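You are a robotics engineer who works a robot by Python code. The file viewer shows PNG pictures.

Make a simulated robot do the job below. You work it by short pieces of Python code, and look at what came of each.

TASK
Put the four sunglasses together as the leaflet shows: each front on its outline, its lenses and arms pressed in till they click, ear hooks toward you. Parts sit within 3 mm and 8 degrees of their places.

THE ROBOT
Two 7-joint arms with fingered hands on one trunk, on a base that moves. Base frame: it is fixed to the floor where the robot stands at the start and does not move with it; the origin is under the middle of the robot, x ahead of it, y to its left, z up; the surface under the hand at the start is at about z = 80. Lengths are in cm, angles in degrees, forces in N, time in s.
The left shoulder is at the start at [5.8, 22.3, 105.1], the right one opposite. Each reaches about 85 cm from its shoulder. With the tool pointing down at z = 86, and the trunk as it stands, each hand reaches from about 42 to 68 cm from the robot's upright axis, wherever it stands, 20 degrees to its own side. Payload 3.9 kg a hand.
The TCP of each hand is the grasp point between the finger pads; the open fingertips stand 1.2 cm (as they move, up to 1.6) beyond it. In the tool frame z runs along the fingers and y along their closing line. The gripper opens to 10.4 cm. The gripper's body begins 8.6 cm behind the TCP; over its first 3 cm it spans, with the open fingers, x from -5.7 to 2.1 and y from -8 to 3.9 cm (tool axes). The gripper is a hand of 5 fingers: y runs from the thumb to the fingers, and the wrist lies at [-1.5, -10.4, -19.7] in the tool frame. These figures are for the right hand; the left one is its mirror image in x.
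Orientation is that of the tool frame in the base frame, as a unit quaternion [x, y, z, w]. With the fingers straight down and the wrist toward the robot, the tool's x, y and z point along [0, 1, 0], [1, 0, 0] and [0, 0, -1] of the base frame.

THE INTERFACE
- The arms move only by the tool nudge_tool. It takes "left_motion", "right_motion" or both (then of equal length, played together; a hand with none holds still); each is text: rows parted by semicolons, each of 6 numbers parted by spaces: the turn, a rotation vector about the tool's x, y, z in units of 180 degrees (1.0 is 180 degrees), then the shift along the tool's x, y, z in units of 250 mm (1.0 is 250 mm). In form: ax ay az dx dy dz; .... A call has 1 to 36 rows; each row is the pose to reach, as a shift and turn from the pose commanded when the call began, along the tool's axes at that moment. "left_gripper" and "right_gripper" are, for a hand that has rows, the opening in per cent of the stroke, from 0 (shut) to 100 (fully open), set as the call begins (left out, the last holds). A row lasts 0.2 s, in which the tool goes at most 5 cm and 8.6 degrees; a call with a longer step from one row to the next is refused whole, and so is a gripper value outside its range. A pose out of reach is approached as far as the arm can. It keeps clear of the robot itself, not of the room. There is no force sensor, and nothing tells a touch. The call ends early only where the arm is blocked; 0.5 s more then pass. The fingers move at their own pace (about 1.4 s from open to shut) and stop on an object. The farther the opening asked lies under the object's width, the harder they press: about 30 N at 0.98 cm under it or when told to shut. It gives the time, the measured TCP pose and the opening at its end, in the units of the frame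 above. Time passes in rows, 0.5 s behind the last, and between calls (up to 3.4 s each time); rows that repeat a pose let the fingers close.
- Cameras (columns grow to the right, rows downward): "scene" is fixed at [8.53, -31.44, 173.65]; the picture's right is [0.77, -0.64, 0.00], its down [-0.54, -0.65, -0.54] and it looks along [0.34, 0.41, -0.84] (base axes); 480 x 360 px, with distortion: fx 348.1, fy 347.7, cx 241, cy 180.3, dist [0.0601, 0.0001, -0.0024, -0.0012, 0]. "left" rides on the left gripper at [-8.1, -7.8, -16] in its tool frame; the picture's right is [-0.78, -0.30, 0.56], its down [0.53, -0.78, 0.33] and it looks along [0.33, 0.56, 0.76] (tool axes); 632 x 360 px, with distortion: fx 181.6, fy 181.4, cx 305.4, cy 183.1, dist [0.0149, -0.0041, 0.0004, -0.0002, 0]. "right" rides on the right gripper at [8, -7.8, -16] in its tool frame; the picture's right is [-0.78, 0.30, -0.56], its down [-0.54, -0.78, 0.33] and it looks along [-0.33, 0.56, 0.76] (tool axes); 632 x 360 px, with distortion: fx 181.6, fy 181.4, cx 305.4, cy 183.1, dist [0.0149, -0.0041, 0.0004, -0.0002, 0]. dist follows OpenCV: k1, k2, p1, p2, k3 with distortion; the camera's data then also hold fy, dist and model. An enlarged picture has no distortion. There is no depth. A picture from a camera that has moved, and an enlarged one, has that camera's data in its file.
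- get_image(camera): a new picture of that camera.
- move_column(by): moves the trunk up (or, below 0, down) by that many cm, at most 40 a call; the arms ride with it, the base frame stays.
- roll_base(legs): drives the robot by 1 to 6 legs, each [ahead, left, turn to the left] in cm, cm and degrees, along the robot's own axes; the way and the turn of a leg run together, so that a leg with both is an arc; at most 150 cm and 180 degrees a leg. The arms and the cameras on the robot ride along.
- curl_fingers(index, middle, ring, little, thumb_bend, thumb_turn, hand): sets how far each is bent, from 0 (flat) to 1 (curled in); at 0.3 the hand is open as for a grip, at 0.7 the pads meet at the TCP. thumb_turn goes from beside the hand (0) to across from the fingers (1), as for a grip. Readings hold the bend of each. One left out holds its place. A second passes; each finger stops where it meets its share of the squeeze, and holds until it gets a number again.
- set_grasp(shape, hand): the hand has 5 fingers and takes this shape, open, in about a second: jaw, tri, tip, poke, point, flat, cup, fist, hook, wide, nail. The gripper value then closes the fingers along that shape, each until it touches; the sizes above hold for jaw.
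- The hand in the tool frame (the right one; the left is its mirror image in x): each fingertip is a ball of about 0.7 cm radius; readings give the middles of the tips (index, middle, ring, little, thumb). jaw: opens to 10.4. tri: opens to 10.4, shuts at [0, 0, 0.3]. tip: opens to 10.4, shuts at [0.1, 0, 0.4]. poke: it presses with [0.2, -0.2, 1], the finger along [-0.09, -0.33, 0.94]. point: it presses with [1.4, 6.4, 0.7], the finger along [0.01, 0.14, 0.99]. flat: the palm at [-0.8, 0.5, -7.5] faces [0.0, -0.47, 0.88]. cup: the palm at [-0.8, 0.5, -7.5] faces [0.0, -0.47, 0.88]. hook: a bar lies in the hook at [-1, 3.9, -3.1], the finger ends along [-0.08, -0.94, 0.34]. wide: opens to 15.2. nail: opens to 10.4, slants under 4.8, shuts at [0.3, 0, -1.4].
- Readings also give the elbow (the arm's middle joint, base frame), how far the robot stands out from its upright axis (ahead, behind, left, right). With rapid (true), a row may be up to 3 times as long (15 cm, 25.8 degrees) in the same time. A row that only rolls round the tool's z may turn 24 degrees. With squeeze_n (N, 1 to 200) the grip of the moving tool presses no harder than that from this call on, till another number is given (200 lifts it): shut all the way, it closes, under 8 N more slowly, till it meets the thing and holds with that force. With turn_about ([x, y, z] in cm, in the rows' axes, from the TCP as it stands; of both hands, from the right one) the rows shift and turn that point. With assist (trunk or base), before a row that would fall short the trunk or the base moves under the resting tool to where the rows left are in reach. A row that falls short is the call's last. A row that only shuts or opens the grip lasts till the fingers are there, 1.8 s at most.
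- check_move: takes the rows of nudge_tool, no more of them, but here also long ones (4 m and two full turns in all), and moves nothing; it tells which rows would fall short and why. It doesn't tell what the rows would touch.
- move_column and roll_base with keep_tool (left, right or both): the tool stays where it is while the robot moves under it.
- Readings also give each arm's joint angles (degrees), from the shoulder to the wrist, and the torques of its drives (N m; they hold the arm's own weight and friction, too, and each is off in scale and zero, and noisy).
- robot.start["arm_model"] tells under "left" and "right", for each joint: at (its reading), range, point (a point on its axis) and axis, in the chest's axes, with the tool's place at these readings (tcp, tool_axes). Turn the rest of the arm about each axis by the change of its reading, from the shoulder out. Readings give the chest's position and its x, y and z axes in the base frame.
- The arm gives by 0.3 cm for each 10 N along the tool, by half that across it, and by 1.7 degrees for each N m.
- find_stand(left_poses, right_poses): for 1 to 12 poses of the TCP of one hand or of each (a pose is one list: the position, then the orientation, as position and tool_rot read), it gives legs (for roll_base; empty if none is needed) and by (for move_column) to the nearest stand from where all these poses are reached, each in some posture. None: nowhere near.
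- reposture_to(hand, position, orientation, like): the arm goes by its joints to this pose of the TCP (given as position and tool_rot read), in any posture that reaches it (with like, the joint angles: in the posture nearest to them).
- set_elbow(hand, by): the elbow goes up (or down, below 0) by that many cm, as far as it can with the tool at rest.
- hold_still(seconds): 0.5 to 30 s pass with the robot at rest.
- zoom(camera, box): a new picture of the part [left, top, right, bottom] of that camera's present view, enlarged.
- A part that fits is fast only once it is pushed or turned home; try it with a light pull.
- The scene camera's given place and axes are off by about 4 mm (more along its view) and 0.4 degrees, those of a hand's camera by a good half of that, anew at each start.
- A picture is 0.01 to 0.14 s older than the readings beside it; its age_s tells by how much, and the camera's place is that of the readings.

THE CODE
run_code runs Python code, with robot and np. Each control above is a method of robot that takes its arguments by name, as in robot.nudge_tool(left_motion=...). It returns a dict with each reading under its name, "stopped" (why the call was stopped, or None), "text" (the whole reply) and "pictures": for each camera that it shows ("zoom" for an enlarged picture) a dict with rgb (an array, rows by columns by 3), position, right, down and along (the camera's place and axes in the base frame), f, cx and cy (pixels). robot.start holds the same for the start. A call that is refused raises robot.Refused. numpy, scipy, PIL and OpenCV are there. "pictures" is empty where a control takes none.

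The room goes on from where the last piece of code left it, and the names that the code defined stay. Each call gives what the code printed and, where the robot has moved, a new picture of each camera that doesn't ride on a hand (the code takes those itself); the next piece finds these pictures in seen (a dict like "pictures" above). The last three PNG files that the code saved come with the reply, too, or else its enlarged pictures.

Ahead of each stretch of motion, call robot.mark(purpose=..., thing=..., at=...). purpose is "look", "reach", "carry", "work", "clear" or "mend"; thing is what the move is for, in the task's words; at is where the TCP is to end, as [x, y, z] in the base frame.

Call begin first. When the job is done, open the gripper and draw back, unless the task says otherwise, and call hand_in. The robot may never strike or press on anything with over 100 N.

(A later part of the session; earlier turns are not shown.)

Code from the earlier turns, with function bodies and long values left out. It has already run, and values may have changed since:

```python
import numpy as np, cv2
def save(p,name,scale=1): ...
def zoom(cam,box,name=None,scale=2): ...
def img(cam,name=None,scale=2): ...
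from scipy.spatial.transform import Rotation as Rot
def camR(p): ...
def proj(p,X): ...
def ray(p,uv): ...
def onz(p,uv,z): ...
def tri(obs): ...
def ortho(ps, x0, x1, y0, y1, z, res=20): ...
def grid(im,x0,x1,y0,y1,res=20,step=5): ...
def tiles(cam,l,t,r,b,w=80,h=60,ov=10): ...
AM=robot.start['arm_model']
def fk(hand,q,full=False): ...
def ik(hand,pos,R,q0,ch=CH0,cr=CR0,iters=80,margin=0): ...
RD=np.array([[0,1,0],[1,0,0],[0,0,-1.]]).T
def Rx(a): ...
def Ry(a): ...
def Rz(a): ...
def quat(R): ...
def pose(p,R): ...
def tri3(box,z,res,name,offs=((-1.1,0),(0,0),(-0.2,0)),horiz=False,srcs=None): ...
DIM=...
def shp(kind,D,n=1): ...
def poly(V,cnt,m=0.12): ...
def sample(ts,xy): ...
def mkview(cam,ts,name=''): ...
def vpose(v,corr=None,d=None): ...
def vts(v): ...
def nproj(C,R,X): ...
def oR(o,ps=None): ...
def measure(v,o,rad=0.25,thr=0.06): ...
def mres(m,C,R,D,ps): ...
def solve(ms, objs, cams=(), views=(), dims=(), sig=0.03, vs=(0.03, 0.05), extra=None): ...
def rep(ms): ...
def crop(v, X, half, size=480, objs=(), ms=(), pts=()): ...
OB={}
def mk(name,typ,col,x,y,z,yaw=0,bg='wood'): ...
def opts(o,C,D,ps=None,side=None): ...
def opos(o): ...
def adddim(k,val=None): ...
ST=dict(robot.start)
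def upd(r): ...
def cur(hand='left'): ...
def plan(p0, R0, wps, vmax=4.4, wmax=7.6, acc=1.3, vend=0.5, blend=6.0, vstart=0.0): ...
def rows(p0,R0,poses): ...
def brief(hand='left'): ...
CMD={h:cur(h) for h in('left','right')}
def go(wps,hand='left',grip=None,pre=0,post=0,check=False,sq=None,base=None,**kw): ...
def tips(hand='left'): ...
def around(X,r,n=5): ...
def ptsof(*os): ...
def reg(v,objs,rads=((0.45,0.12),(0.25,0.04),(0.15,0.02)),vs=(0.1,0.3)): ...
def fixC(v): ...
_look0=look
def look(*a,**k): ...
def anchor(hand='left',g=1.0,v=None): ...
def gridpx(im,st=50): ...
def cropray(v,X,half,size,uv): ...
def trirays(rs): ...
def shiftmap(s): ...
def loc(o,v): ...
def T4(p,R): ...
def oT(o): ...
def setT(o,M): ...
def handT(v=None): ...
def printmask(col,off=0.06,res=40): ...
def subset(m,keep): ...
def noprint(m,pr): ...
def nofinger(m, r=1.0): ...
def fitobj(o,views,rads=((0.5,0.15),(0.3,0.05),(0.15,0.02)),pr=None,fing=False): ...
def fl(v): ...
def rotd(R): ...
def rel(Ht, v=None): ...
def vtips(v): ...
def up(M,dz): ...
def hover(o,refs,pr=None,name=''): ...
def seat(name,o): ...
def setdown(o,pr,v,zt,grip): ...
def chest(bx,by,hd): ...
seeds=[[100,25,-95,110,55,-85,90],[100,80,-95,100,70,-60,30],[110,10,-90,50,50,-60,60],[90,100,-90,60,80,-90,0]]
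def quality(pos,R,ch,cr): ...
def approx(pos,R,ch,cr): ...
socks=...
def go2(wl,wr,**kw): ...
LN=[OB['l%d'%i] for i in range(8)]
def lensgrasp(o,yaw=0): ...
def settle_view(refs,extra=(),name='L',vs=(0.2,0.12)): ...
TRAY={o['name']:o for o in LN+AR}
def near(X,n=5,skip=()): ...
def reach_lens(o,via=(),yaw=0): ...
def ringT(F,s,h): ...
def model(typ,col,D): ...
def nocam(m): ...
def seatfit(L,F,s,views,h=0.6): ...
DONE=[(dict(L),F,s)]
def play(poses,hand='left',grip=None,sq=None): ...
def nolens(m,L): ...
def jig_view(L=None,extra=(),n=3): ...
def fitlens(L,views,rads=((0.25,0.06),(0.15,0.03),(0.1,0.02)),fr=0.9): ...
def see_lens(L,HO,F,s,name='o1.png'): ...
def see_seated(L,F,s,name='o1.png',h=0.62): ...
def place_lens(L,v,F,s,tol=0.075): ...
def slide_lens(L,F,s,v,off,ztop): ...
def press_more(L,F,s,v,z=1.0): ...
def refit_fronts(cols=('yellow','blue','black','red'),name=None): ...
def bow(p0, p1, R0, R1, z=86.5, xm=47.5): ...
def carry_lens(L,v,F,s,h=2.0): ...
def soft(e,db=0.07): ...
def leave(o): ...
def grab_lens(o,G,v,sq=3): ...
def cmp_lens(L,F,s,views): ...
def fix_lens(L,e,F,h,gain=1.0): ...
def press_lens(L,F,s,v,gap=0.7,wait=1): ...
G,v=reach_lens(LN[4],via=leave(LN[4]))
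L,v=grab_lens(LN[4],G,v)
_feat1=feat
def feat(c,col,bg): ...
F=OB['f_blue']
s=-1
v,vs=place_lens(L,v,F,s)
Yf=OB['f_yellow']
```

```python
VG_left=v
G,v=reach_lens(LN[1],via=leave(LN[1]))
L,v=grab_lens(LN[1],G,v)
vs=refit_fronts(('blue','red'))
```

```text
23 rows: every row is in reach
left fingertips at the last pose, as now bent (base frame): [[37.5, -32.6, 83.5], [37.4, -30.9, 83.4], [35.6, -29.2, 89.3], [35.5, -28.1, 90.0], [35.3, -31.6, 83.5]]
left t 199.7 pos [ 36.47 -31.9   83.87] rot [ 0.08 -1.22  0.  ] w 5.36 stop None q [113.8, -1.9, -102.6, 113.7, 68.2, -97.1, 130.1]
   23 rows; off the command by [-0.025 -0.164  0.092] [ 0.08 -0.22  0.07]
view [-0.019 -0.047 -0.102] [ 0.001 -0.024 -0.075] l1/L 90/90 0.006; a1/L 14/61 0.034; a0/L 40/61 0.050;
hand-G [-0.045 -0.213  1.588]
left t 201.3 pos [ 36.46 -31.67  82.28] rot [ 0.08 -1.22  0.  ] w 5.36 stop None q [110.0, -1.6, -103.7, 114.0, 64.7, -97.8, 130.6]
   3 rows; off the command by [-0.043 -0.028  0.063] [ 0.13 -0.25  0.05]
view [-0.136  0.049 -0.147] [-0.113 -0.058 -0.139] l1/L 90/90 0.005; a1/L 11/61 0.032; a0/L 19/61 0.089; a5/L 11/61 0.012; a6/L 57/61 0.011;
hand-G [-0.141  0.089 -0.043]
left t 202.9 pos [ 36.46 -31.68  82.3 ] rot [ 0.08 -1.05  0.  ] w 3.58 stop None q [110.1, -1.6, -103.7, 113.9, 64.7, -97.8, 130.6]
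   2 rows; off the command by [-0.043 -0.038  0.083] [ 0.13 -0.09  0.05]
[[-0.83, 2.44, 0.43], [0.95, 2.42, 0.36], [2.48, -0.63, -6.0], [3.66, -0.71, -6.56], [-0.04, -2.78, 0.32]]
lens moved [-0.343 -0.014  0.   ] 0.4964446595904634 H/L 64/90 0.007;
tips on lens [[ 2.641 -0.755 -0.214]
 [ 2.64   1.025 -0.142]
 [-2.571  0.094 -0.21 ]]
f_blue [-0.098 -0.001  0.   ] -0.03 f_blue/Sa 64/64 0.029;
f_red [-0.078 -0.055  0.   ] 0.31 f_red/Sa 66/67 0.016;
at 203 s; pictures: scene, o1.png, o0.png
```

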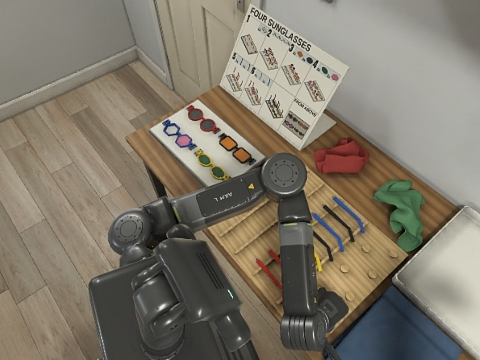

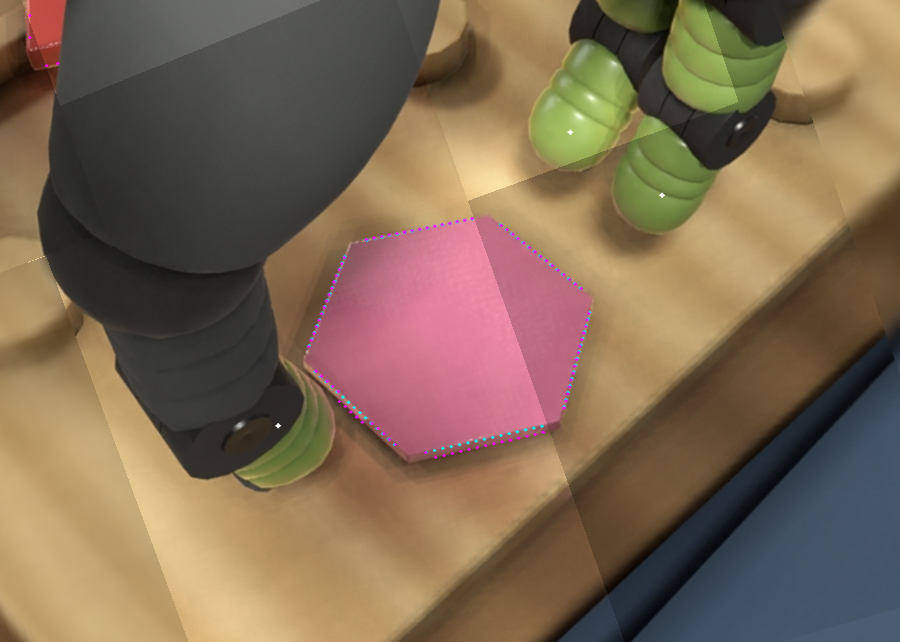

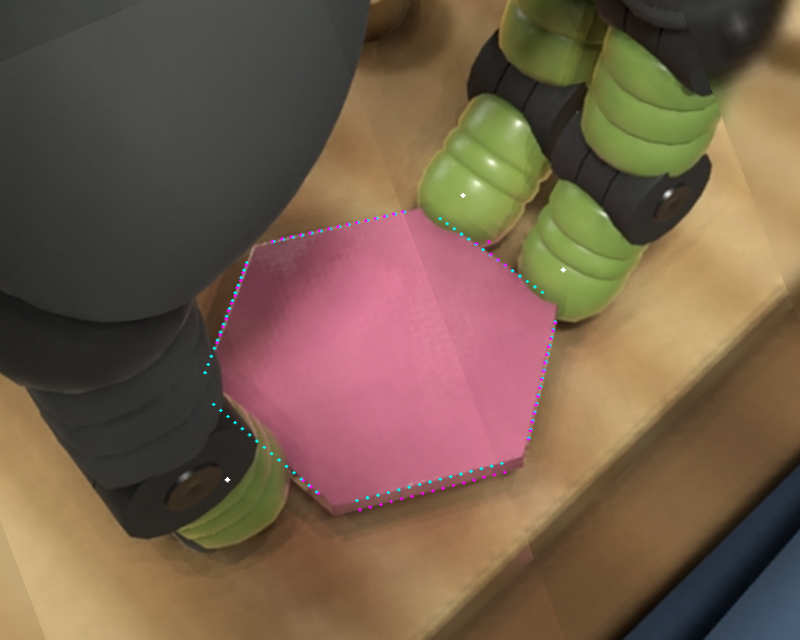

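```python
F=OB['f_blue']; q=dict(F,p=F['p'].copy(),typ='front',free=[0,1]); M=model('front','blue',DIM)
for rad,sg in((0.2,0.04),(0.12,0.02)):
    m=measure(vs,q,rad); m=subset(m,((M[:,6]==1)&(M[:,1]>0))[m['idx']]); m=solve([m],[q],sig=sg)
print(opos(q)-opos(F),opos(q)-opos(OB['p_blue']),rep(m)); save(crop(vs,opos(F),(9,7),1100,[q],m),'o2.png')
F['p'][:2]=q['p'][:2]
del TRAY['l1']; s=1
v,vs=place_lens(L,v,F,s)
```

```text
[-0.047 -0.007  0.   ] [-0.063  0.016  0.   ] f_blue/Sa 30/124 0.011;
25 rows: every row is in reach
left fingertips at the last pose, as now bent (base frame): [[44.0, 43.8, 83.6], [43.9, 45.6, 83.6], [40.7, 47.1, 90.0], [40.6, 48.3, 90.6], [38.7, 44.5, 83.6]]
left t 208.9 pos [41.58 44.74 84.14] rot [ 0.   -1.3   2.11] w 3.56 stop None q [126.8, 126.6, -99.0, 96.2, 84.7, -67.5, -15.0]
   25 rows; off the command by [0.017 0.187 0.054] [-0.1  -0.13  0.11]
[[-0.94, 2.29, 0.38], [0.95, 2.42, 0.36], [2.52, -0.59, -6.1], [3.61, -0.66, -6.68], [-0.04, -2.78, 0.32]]
view [-0.011  0.19  -0.164] [-0.1    0.012  0.061] f_blue/L 40/64 0.029; f_red/L 43/67 0.010; f_yellow/L 47/60 0.014; f_black/L 51/66 0.032;
lens in ring frame [-0.062  0.301  2.007] [-0.008 -0.144 -0.609] | predicted [-0.101  0.267  2.016] H/L 46/90 0.007; H/S 33/90 0.023;
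left t 209.7 pos [41.54 44.46 83.66] rot [ 0.08 -1.22  2.59] w 3.56 stop None q [128.2, 127.2, -100.0, 97.3, 83.3, -67.7, -13.9]
   2 rows; off the command by [-0.061  0.105 -0.074] [ 0.01 -0.01  0.14]
view [-0.029  0.097 -0.098] [-0.194  0.044  0.014] f_blue/L 39/64 0.027; f_red/L 44/67 0.006; f_yellow/L 47/60 0.017; f_black/L 50/66 0.036;
lens in ring frame [-0.085 -0.065  1.598] [-0.044 -0.047  0.289] | predicted [-0.143 -0.109  1.616] H/L 45/90 0.011; H/S 33/90 0.030;
left t 210.7 pos [41.64 44.39 83.59] rot [ 0.   -1.14  2.19] w 3.71 stop None q [128.2, 127.0, -100.0, 96.8, 83.8, -67.7, -14.8]
   1 rows; off the command by [ 0.012 -0.021 -0.185] [-0.07  0.07 -0.06]
view [-0.069  0.219 -0.02 ] [-0.104  0.06   0.083] f_blue/L 37/64 0.029; f_red/L 42/67 0.007; f_yellow/L 46/60 0.015; f_black/L 49/66 0.028;
lens in ring frame [-0.057 -0.036  1.593] [-0.458 -0.279  0.574] | predicted [-0.108 -0.044  1.618] H/L 45/90 0.014; H/S 31/90 0.026;
left t 212.2 pos [41.54 44.35 83.61] rot [-0.08 -1.22  2.19] w 5.06 stop None q [128.2, 127.0, -100.0, 96.7, 83.8, -67.7, -14.8]
   1 rows; off the command by [-0.088 -0.061 -0.165] [-0.15 -0.01 -0.06]
view [ 0.034  0.286 -0.068] [-0.074  0.041  0.046] f_blue/L 49/64 0.024; f_red/L 42/67 0.010; f_yellow/L 46/60 0.016; f_black/L 50/66 0.032;
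seated lens [-0.001 -0.015  0.607] [-0.349  1.335  0.   ] H/L 60/90 0.009; H/S 45/90 0.008;
at 212 s; pictures: scene, o2.png, o0.png, o1.png
```

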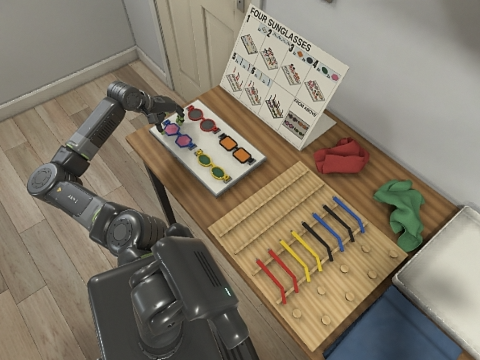

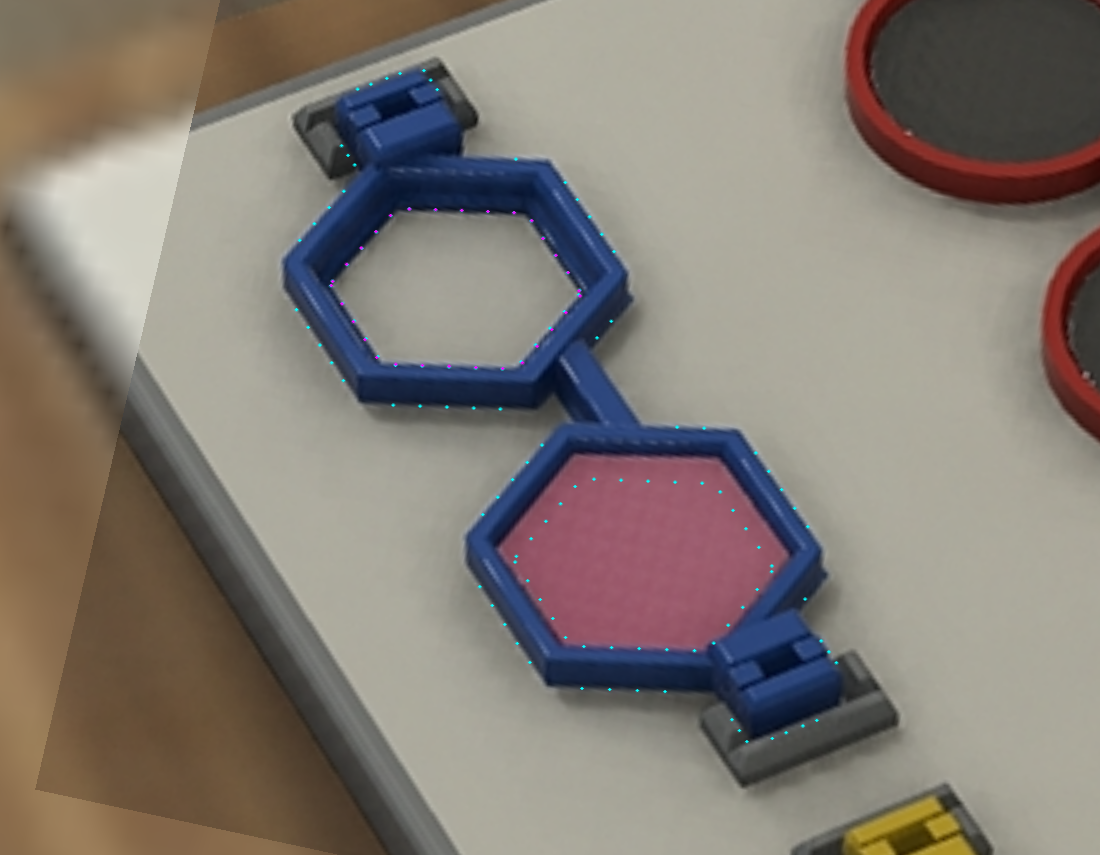

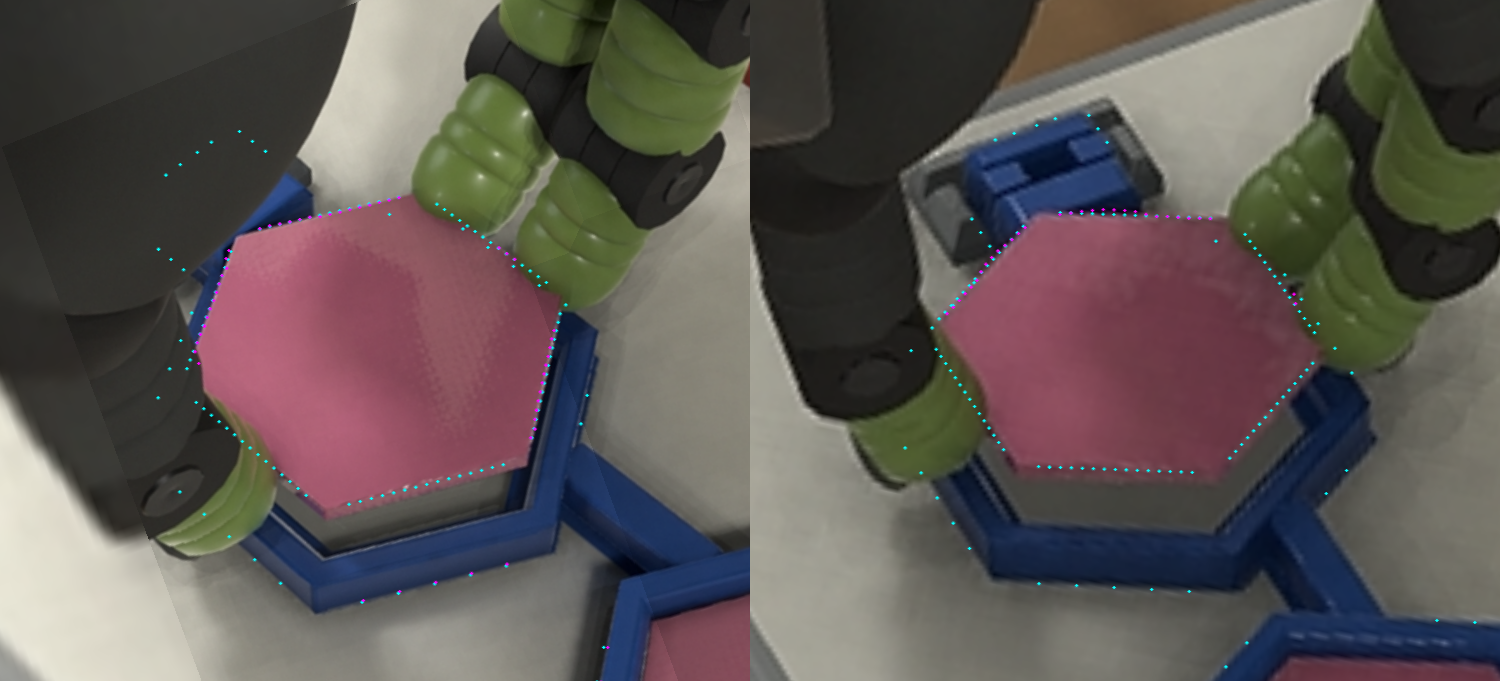

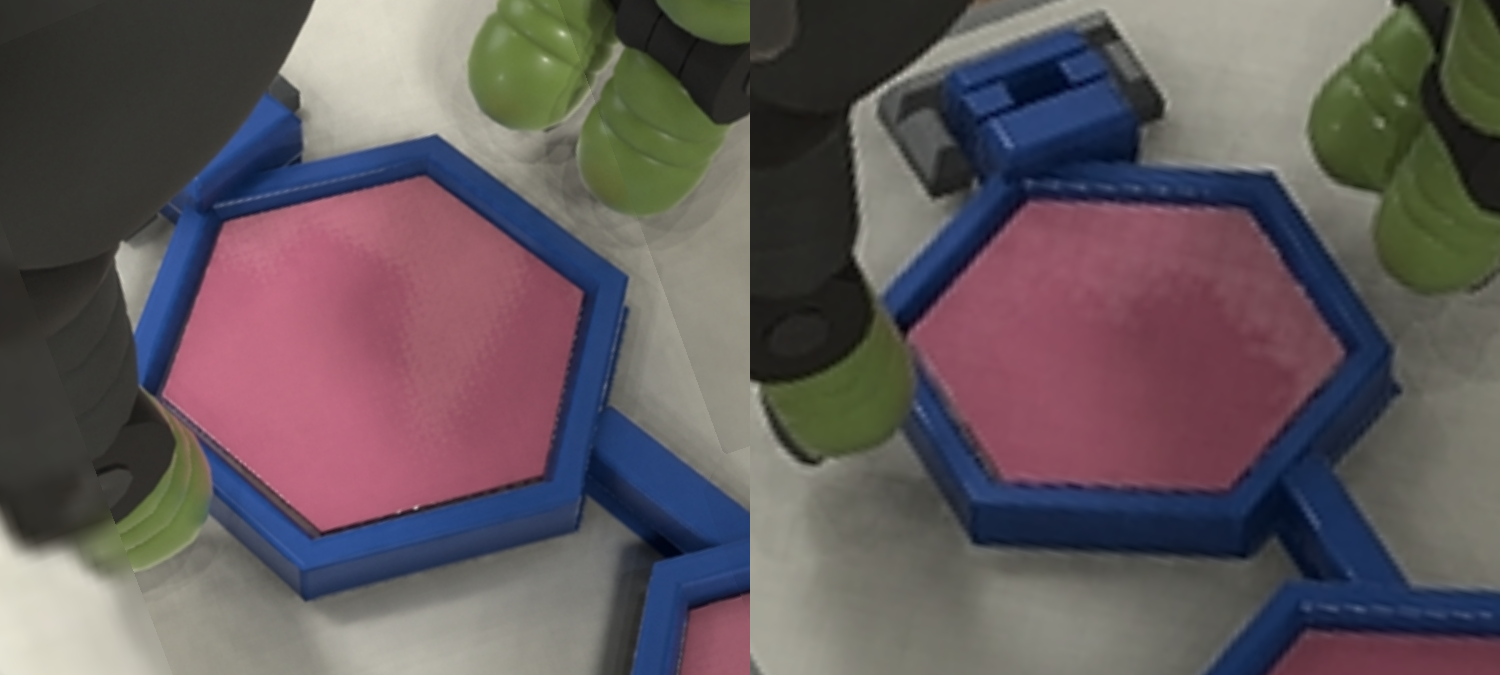

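```python
vpre8=v
v2=press_lens(L,F,s,v,gap=0.7,wait=1); DONE.append((dict(L),F,s,vs))
```

```text
left t 214.4 pos [41.39 44.35 83.49] rot [ 0.   -1.46  1.94] w 0.62 stop None q [127.8, 127.2, -100.4, 97.0, 84.0, -66.9, -14.8]
   9 rows; off the command by [-0.154  0.031  0.468] [-0.06 -0.25 -0.31] torques [-2.3, -8.05, 3.96, 0.73, 0.08, 0.1, -0.01]
[[-0.78, 0.95, 0.41], [0.96, 0.97, 0.42], [2.49, -0.73, -5.52], [3.62, -0.83, -6.18], [0.04, -0.98, 0.34]]
view [ 0.027  0.111 -0.093] [-0.099  0.016  0.107] f_blue/L 39/64 0.026; f_red/L 46/67 0.008; f_yellow/L 46/60 0.015; f_black/L 49/66 0.030;
hand over board [-0.068 -0.096  1.603]
at 214 s; pictures: scene, o2.png
```

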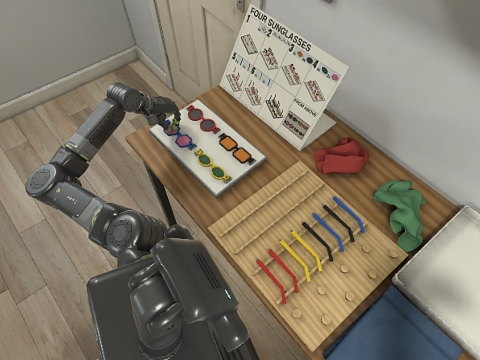

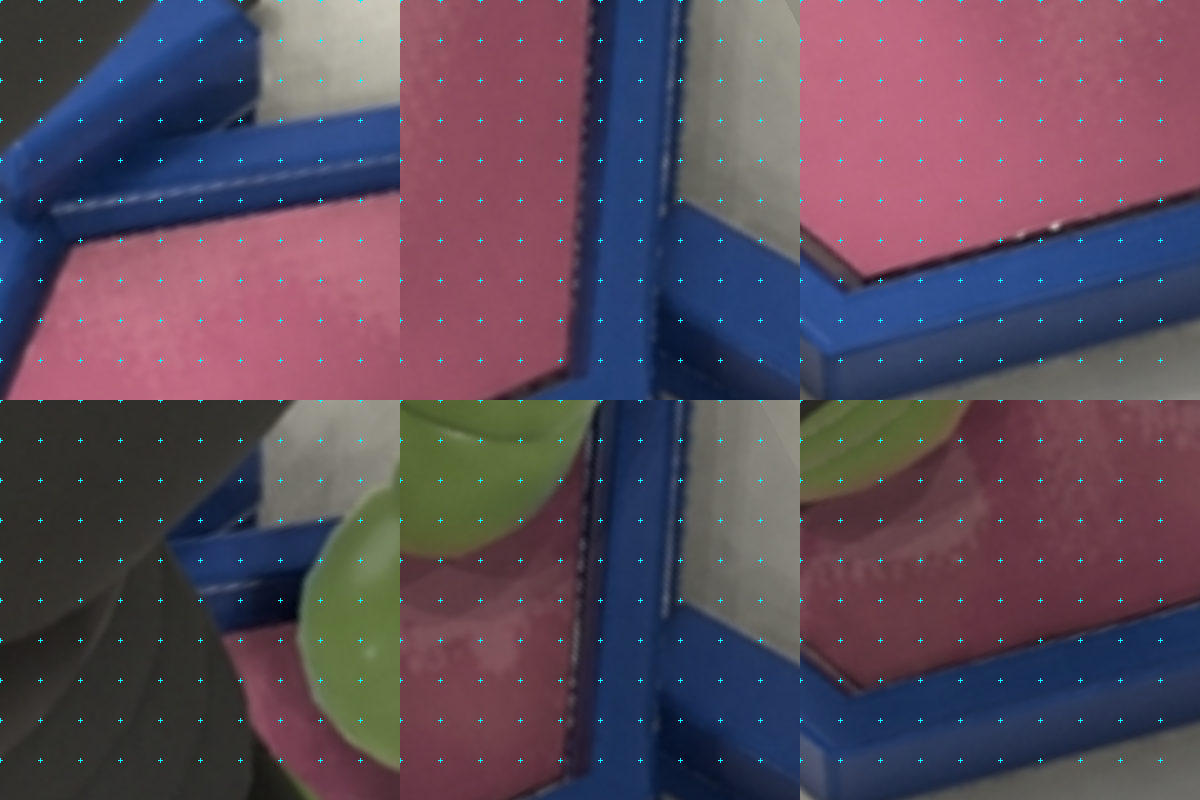

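```python
A_T=30; D_P=4.2
RPICK=Rx(A_T)@RD; RPLACE=Rz(2.6)@Rx(A_T-90)@RD
ps=[pose([x,-9.55-D_P,82.4],RPICK) for x in(33.3,46.6,64.3)]+[pose([*socks[k],87],RPLACE) for k in('k1','r2','y1','b2')]+[pose([*socks[k],103],RPLACE) for k in('r2','y2','b2')]
print(robot.find_stand(left_poses=ps)['text'])
res=[]
for hd in range(-35,-9,5):
    for bx in(-4,-2,0,2):
        for by in range(-10,5,2):
            ch,cr=chest(bx,by,hd); q=[min(a[0],a[1]/3) for a in [approx(p[:3],Rot.from_quat(p[3:]).as_matrix(),ch,cr) for p in ps]]
            res.append((round(min(q),1),hd,bx,by,np.round(q,1)))
res.sort(key=lambda r:-r[0])
for r in res[:10]: print(r)
for hd,bx,by in [(-25,0,-2),(-20,0,-2),(-25,-2,-2)]:
    ch,cr=chest(bx,by,hd); print(hd,bx,by)
    for p in ps:
        best=None
        for sd in seeds+[[110,110,-100,100,90,-60,0],[100,60,-100,110,90,-60,-30]]:
            q,e,P=ik('left',p[:3],Rot.from_quat(p[3:]).as_matrix(),sd,ch,cr,iters=50,margin=5)
            if best is None or e+0.01*abs(P[3][2]-107)<best[0]: best=(e+0.01*abs(P[3][2]-107),e,q,P[3])
        print('   ',np.round(p[:3]),round(best[1],2),np.round(best[2]),np.round(best[3]))
```

```text
legs: [[7.5, 22.5, 0.0], [0.0, 0.0, -15.0]]
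by: 10.0
(np.float64(4.0), -35, -4, 2, array([ 9.5, 10.9,  4.5, 13.4,  4. ,  5.1,  8.7,  4.4, 14.2,  9.2]))
(np.float64(4.0), -20, 2, -2, array([ 9.3, 10.7,  5.5, 12.2,  4.7,  4. ,  9.2,  5.2, 13.4,  9.7]))
(np.float64(3.9), -35, 0, 0, array([ 9.5, 10.6,  8.7, 11.3,  4. ,  3.9,  8. ,  4.5, 14.2,  8.5]))
(np.float64(3.9), -25, 2, -2, array([ 9.4, 10.6,  7.5, 11.5,  4.4,  3.9,  8.5,  4.9, 13.8,  9. ]))
(np.float64(3.8), -30, -2, 0, array([ 9.5, 10.8,  5.3, 13.2,  3.8,  5. ,  8.4,  4.3, 14.3,  8.9]))
(np.float64(3.8), -30, 2, -2, array([ 9.6, 10.6,  9.5, 11.2,  3.8,  4. ,  7.7,  4.3, 14.4,  8.1]))
(np.float64(3.8), -25, 0, 0, array([ 9.2, 10.6,  4.7, 12.1,  5.2,  3.8,  9.8,  5.7, 13. , 10.3]))
(np.float64(3.8), -20, 0, -2, array([ 9.5, 10.9,  4.1, 13.8,  3.8,  5.4,  8.6,  4.2, 14.4,  9.1]))
(np.float64(3.7), -35, -2, 2, array([ 9.3, 10.6,  5.9, 11.8,  4.9,  3.7,  9.3,  5.4, 13.2,  9.8]))
(np.float64(3.7), -30, -2, 2, array([ 9.2, 10.6,  3.9, 12.2,  5.6,  3.7, 10.3,  6. , 12.6, 10.8]))
-25 0 -2
    [ 33. -14.  82.] 0.0 [ 115.   -5. -111.  110.   90. -110.  126.] [ 41.  -2. 113.]
    [ 47. -14.  82.] 0.0 [ 109.    9. -110.   99.   71. -110.  102.] [ 45.   5. 110.]
    [ 64. -14.  82.] 0.0 [ 103.   12. -106.   66.   57.  -96.   71.] [ 46.   6. 107.]
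    [54. 17. 87.] 0.01 [  93.  113. -105.  120.  151.  -13.   -4.] [ 18.  48. 106.]
    [52. 48. 87.] 0.0 [ 114.  115. -113.   56.  159.  -75.  -25.] [ 17.  48. 101.]
    [43. 17. 87.] 0.01 [  96.  132. -112.  137.  139.  -14.   -0.] [  7.  48. 106.]
    [42. 48. 87.] 0.0 [ 105.  132. -107.   73.  159.  -75.  -28.] [  7.  48. 103.]
    [ 52.  48. 103.] 0.01 [ 98. 114. -76.  58. 148. -84.  -4.] [ 17.  48. 106.]
    [ 43.  30. 103.] 0.0 [102. 141. -78. 116. 145. -58.  15.] [  2.  46. 105.]
    [ 42.  48. 103.] 0.0 [ 97. 132. -78.  75. 154. -84.  -6.] [  7.  48. 106.]
-20 0 -2
    [ 33. -14.  82.] 0.0 [ 114.   -9. -110.  107.   87. -110.  122.] [ 40.  -0. 113.]
    [ 47. -14.  82.] 0.0 [ 107.    3. -107.   94.   69. -110.   98.] [ 44.   6. 109.]
    [ 64. -14.  82.] 0.0 [ 101.    4. -103.   59.   54.  -95.   66.] [ 44.   6. 105.]
    [54. 17. 87.] 0.0 [  90.  104. -101.  118.  148.  -11.    1.] [ 18.  49. 106.]
    [52. 48. 87.] 0.0 [ 118.  108. -118.   57.  159.  -73.  -24.] [ 16.  49. 102.]
    [43. 17. 87.] 0.0 [  94.  122. -110.  136.  137.  -10.    4.] [  8.  49. 106.]
    [42. 48. 87.] 0.0 [ 106.  126. -108.   75.  159.  -72.  -26.] [  6.  49. 102.]
    [ 52.  48. 103.] 0.0 [102. 108. -77.  59. 145. -82.  -2.] [ 16.  50. 105.]
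    [ 43.  30. 103.] 0.01 [103. 133. -78. 117. 143. -55.  18.] [  2.  48. 104.]
    [ 42.  48. 103.] 0.0 [ 99. 126. -78.  77. 151. -82.  -3.] [  6.  49. 106.]
-25 -2 -2
    [ 33. -14.  82.] 0.0 [ 114.   -3. -111.  109.   87. -110.  123.] [ 40.  -1. 113.]
    [ 47. -14.  82.] 0.0 [ 107.   10. -108.   96.   68. -110.   98.] [ 44.   6. 109.]
    [ 64. -14.  82.] 0.0 [ 103.   10. -106.   61.   57.  -94.   67.] [ 44.   6. 106.]
    [54. 17. 87.] 0.01 [  92.  110. -103.  116.  153.  -13.   -5.] [ 18.  48. 106.]
    [52. 48. 87.] 0.0 [ 117.  111. -116.   52.  159.  -76.  -25.] [ 17.  48. 101.]
    [43. 17. 87.] 0.0 [  95.  127. -111.  134.  141.  -13.   -0.] [  7.  48. 106.]
    [42. 48. 87.] 0.0 [ 106.  129. -108.   71.  159.  -75.  -27.] [  7.  48. 102.]
    [ 52.  48. 103.] 0.01 [ 99. 110. -75.  54. 146. -85.  -4.] [ 17.  48. 106.]
    [ 43.  30. 103.] 0.0 [102. 137. -78. 114. 144. -56.  16.] [  2.  47. 105.]
    [ 42.  48. 103.] 0.0 [ 98. 129. -78.  73. 153. -83.  -5.] [  6.  48. 106.]
at 214 s; pictures: scene
```

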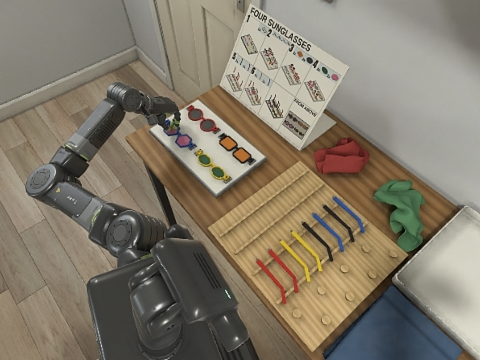

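```python
import inspect, time
import types
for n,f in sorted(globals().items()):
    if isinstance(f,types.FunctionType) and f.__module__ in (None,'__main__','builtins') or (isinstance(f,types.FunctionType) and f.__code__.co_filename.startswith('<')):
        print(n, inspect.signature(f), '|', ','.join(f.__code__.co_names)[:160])
v=img('scene') if 'img' in globals() else None
print(type(v), v.keys() if hasattr(v,'keys') else None)
print(ST.keys())
print(CMD)
```

```text
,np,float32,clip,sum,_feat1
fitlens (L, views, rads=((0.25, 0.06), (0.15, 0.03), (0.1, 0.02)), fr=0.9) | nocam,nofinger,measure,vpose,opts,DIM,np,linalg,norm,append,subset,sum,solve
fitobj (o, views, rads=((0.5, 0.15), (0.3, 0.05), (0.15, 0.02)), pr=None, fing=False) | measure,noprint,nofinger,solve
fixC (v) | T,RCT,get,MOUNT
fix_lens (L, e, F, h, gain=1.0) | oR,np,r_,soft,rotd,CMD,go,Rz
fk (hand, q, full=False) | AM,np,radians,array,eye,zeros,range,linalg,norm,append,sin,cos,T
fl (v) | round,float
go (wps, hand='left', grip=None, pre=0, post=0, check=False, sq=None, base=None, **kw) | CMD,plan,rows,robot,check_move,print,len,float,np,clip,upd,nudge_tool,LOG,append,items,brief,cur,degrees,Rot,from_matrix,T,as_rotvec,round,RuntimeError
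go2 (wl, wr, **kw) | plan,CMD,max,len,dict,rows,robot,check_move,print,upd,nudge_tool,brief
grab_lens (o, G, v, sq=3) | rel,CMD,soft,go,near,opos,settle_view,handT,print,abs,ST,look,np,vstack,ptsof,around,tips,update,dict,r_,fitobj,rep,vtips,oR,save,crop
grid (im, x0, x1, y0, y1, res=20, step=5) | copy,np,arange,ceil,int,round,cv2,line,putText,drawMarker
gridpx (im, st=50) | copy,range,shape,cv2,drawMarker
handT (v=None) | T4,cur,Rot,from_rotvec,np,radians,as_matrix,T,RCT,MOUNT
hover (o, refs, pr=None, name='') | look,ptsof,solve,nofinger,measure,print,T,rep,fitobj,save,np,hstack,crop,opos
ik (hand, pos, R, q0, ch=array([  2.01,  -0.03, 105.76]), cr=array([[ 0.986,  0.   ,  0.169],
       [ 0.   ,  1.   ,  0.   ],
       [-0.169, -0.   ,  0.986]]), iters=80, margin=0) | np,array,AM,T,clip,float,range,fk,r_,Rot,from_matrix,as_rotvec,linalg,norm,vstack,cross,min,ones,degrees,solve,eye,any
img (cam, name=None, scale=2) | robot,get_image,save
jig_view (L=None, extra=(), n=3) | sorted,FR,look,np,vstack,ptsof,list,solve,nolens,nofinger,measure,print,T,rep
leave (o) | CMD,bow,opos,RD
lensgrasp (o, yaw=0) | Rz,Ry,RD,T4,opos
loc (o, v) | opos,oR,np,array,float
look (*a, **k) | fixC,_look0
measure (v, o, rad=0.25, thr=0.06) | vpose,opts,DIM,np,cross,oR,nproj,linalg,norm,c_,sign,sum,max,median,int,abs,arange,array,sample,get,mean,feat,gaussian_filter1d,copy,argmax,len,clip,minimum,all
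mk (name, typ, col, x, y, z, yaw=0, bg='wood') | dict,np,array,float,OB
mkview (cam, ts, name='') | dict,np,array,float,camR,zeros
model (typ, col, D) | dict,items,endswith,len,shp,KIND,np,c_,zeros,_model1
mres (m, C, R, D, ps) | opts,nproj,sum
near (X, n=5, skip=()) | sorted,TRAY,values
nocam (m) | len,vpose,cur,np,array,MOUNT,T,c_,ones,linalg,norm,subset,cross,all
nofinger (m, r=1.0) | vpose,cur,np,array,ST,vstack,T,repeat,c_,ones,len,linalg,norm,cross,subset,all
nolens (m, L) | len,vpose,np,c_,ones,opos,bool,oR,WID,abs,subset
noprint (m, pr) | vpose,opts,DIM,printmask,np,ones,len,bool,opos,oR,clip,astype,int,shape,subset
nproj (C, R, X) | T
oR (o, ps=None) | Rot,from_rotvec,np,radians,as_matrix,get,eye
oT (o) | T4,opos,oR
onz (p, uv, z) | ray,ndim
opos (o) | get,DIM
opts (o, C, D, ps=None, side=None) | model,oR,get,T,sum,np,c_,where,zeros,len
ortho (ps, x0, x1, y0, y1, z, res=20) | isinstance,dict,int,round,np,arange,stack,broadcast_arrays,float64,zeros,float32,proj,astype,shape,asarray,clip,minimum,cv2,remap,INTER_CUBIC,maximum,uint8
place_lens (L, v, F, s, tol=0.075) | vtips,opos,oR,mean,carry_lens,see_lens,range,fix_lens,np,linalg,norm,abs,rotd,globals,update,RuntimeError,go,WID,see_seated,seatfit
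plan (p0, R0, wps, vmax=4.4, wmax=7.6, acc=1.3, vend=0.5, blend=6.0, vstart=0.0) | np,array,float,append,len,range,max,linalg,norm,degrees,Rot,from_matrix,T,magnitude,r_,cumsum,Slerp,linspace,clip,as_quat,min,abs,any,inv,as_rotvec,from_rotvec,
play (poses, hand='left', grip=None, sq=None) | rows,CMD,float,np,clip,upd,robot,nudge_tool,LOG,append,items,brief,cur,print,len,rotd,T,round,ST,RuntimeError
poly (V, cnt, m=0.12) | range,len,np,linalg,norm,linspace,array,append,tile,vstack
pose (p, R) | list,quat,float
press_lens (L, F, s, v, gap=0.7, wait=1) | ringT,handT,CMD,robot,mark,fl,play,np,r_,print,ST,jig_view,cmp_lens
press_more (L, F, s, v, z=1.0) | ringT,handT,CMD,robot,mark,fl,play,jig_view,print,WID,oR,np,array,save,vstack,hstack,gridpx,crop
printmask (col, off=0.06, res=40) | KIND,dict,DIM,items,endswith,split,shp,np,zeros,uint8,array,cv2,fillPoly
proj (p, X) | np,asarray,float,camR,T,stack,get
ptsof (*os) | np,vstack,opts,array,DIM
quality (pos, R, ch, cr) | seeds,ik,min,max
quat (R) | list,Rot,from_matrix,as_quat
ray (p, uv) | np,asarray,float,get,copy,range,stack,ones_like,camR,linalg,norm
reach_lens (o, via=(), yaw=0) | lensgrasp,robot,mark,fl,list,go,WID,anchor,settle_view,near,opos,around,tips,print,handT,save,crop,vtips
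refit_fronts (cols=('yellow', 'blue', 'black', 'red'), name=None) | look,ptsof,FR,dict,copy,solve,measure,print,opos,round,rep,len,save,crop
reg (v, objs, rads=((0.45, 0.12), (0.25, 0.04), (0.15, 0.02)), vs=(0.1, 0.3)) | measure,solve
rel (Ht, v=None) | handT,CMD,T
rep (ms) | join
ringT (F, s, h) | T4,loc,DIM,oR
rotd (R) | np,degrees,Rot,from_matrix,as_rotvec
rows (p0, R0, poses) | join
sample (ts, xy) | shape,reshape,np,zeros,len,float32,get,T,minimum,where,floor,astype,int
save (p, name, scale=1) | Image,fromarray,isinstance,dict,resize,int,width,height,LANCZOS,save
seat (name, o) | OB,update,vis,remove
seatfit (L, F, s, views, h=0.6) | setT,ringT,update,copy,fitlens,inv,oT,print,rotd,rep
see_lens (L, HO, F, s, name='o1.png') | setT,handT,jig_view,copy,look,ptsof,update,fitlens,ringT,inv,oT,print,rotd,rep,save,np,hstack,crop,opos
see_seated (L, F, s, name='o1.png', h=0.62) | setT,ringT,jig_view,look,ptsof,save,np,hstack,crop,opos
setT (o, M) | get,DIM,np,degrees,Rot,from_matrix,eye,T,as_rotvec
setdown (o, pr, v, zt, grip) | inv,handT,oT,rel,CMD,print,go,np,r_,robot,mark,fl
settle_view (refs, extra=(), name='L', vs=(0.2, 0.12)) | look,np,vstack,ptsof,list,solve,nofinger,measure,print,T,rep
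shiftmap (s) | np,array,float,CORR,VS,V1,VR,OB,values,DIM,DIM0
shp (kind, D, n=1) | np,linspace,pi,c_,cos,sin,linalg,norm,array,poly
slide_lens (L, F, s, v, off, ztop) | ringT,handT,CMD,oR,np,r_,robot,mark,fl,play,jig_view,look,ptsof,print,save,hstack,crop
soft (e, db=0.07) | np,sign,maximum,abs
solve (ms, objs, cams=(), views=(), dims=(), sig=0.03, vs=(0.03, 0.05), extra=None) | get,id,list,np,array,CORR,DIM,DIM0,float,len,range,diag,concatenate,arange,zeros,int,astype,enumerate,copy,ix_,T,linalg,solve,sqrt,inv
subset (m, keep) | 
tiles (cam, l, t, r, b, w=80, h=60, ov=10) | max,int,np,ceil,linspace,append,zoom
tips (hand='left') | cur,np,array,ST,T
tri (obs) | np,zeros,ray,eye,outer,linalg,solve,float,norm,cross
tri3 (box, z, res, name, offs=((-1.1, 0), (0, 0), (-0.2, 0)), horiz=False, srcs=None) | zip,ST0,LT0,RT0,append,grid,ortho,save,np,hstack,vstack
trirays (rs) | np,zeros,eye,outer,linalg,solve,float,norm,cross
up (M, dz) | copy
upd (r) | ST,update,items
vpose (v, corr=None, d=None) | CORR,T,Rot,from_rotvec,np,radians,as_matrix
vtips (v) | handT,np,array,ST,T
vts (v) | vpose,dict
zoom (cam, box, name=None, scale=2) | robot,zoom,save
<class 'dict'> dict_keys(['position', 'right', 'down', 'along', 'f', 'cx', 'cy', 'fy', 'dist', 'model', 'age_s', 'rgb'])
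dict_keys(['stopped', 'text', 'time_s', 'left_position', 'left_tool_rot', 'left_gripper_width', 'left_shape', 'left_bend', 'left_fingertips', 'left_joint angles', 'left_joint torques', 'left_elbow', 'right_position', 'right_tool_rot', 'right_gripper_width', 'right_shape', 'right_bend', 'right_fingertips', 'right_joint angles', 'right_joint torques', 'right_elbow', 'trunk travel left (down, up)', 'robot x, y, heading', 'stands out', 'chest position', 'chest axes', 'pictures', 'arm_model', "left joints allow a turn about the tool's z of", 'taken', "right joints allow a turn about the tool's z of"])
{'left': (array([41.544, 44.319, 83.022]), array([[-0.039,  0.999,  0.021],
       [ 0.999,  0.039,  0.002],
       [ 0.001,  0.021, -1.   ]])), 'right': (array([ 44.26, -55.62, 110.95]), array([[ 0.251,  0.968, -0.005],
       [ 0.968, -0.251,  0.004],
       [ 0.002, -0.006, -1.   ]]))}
at 214 s; pictures: none, as the robot has not moved
```

```python
v=img('scene','s.png',2)
print(ST['text'])
print([ (k,OB[k]['typ'],OB[k]['col'],np.round(opos(OB[k]),2)) for k in OB if OB[k]['typ']=='lens'])
print(DONE)
import dis
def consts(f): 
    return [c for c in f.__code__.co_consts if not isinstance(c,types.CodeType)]
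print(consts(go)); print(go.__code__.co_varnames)
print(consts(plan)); 
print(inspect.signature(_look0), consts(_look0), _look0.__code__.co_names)
```

```text
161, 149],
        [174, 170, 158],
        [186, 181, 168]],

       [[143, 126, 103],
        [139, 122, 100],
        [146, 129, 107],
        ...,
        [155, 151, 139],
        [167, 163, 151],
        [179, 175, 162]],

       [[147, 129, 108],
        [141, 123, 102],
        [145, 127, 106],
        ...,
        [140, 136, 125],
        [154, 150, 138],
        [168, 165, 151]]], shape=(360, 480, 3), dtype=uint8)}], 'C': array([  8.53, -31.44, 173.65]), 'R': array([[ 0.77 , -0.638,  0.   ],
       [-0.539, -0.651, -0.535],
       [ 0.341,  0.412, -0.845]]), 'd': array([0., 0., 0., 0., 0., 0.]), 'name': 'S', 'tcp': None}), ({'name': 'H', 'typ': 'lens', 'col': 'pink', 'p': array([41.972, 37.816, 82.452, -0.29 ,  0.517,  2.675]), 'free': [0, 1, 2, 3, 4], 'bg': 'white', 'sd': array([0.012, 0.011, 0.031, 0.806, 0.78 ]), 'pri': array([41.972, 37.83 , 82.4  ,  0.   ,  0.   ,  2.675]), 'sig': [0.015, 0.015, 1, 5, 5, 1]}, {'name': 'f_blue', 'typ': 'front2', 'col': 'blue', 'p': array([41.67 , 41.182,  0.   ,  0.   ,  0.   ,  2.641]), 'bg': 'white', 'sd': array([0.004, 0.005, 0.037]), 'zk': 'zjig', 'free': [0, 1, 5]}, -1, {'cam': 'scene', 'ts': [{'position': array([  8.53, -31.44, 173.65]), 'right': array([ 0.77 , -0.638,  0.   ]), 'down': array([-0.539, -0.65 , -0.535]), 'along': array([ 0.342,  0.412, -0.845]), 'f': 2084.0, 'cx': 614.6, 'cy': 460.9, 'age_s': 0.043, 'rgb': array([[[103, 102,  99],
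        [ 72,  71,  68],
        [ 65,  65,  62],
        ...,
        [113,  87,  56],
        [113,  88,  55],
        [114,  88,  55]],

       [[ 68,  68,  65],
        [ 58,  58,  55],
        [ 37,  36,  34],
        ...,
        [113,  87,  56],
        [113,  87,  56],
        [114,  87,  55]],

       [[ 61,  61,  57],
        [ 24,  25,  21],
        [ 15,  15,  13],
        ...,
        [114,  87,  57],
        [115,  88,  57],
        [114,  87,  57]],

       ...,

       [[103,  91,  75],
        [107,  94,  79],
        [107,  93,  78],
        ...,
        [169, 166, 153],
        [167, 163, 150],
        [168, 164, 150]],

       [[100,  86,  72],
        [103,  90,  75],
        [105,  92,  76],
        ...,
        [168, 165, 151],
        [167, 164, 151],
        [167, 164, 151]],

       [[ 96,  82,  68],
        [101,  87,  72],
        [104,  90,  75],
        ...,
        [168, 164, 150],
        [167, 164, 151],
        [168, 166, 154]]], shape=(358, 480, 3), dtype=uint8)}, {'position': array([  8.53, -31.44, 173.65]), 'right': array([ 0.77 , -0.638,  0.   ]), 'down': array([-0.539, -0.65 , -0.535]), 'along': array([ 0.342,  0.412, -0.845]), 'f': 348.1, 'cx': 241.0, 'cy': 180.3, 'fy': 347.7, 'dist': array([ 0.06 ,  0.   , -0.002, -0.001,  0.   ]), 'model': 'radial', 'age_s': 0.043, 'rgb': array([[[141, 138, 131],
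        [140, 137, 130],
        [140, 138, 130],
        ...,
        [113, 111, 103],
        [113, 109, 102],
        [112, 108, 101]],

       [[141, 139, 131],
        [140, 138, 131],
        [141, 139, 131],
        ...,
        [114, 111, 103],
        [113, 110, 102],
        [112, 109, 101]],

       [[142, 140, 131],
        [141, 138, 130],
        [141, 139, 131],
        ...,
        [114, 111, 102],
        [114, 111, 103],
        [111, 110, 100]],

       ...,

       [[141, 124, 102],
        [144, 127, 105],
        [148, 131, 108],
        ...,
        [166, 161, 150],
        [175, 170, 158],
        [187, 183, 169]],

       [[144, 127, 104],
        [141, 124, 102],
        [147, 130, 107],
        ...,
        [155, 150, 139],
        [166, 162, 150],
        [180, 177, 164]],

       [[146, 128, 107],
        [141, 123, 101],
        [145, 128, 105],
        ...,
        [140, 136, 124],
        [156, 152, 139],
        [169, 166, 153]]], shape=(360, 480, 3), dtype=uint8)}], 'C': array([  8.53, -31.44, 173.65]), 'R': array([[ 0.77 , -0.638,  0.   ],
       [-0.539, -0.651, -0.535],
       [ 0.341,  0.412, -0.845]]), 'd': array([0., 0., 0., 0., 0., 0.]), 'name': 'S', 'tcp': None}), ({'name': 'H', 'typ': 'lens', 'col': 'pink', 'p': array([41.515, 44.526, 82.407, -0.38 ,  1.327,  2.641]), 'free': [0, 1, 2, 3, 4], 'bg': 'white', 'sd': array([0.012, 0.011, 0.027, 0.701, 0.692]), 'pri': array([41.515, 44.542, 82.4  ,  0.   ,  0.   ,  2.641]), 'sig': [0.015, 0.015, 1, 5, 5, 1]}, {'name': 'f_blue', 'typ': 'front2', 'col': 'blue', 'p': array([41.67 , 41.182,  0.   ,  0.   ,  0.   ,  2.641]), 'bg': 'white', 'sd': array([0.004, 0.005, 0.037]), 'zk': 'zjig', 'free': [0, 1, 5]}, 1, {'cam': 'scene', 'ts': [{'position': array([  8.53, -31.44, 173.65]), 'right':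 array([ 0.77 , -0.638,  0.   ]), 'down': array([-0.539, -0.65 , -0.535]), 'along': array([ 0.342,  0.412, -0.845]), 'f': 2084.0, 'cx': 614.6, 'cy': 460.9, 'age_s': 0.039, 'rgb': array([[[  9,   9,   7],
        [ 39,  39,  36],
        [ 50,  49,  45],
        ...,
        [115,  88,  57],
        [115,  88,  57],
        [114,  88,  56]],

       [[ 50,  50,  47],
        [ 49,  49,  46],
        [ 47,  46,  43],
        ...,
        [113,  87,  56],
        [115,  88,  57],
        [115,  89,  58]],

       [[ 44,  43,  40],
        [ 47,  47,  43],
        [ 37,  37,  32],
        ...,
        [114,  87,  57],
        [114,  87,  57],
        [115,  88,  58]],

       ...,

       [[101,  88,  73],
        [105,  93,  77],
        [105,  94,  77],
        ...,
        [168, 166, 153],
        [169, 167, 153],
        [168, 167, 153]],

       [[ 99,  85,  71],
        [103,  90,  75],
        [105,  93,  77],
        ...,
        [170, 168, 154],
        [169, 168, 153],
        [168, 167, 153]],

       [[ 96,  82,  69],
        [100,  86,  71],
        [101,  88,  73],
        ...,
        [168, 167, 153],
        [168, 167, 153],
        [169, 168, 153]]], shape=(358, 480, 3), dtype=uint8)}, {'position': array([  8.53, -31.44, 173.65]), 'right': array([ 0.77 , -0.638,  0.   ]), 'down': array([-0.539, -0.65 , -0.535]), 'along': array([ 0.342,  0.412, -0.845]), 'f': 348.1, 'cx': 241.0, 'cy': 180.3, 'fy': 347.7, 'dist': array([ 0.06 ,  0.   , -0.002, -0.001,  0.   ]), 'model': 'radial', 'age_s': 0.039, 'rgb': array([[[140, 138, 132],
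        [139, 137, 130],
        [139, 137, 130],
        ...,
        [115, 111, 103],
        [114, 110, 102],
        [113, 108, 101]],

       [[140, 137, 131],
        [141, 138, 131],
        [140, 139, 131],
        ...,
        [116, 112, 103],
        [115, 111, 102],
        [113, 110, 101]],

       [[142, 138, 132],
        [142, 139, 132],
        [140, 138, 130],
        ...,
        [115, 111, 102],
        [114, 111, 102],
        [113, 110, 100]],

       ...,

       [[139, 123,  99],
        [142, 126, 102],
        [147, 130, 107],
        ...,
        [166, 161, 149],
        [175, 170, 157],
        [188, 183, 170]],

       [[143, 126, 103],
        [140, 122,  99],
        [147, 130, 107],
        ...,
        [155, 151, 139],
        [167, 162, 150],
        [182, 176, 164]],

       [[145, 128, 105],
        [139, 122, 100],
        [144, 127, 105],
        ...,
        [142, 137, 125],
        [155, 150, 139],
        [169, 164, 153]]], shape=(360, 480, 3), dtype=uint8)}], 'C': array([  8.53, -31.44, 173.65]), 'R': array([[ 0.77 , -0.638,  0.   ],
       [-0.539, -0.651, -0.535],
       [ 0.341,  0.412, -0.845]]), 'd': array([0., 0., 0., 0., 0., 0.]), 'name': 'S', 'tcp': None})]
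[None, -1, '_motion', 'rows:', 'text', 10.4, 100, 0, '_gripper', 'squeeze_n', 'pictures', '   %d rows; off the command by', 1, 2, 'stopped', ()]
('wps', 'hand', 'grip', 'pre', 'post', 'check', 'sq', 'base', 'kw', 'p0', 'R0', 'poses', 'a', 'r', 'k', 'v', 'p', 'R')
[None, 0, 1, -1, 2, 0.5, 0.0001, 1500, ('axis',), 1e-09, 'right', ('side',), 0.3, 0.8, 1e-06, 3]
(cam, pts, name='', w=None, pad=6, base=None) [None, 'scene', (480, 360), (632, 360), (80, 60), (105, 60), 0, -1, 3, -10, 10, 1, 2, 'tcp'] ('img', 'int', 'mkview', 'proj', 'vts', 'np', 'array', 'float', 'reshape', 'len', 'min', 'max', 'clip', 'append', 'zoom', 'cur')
at 214 s; pictures: s.png
```

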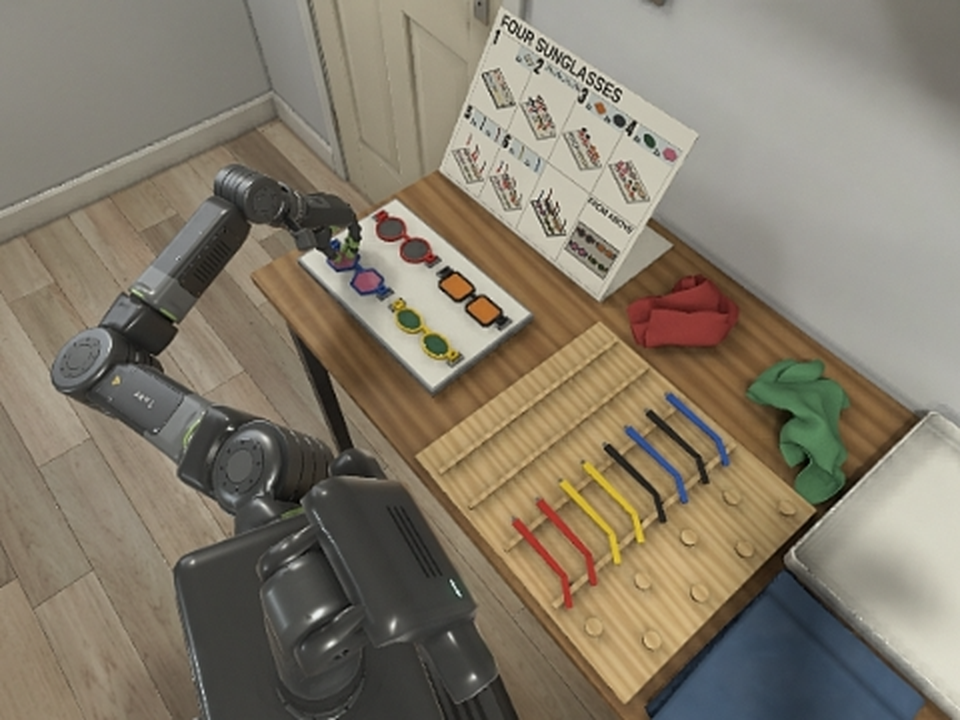

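```python
print(ST['chest position'], ST['chest axes'], ST['robot x, y, heading'], ST['trunk travel left (down, up)'], ST['stands out'])
print(ST['left_joint angles'], ST['left_elbow'])
print([j['range'] for j in AM['left']['joints']] if 'joints' in AM['left'] else AM['left'].keys())
print(chest(0,-2,-22))
r=ik('left',np.array([41.4,44.35,83.5]),RD,ST['left_joint angles'],*chest(-0.1,-15.08,-14.7))
print(r)
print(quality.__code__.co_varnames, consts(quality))
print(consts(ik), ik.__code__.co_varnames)
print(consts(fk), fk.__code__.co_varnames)
```

```text
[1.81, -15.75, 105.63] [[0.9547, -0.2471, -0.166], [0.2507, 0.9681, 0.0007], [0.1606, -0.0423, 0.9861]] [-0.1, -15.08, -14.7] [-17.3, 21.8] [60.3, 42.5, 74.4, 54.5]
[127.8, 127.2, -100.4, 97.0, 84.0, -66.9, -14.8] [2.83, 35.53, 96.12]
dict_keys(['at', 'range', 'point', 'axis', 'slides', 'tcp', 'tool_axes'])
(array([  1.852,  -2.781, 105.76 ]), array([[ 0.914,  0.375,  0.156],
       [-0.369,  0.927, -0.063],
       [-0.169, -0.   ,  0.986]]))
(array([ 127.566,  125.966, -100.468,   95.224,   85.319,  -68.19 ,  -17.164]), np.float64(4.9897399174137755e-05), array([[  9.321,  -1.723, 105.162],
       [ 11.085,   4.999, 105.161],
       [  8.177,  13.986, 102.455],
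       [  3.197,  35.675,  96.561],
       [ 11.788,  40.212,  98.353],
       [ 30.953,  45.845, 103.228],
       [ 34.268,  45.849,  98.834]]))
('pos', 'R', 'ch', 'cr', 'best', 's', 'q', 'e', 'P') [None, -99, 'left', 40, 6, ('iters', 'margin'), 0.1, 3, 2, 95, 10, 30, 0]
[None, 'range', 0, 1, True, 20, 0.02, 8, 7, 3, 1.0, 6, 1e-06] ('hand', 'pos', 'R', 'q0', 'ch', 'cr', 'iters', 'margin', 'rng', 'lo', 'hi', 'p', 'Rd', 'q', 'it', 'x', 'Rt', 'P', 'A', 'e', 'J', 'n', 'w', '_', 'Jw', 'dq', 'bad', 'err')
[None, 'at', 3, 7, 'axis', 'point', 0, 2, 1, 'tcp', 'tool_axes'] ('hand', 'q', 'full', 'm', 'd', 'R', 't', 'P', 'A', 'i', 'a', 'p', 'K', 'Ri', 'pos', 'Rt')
at 214 s; pictures: none, as the robot has not moved
```

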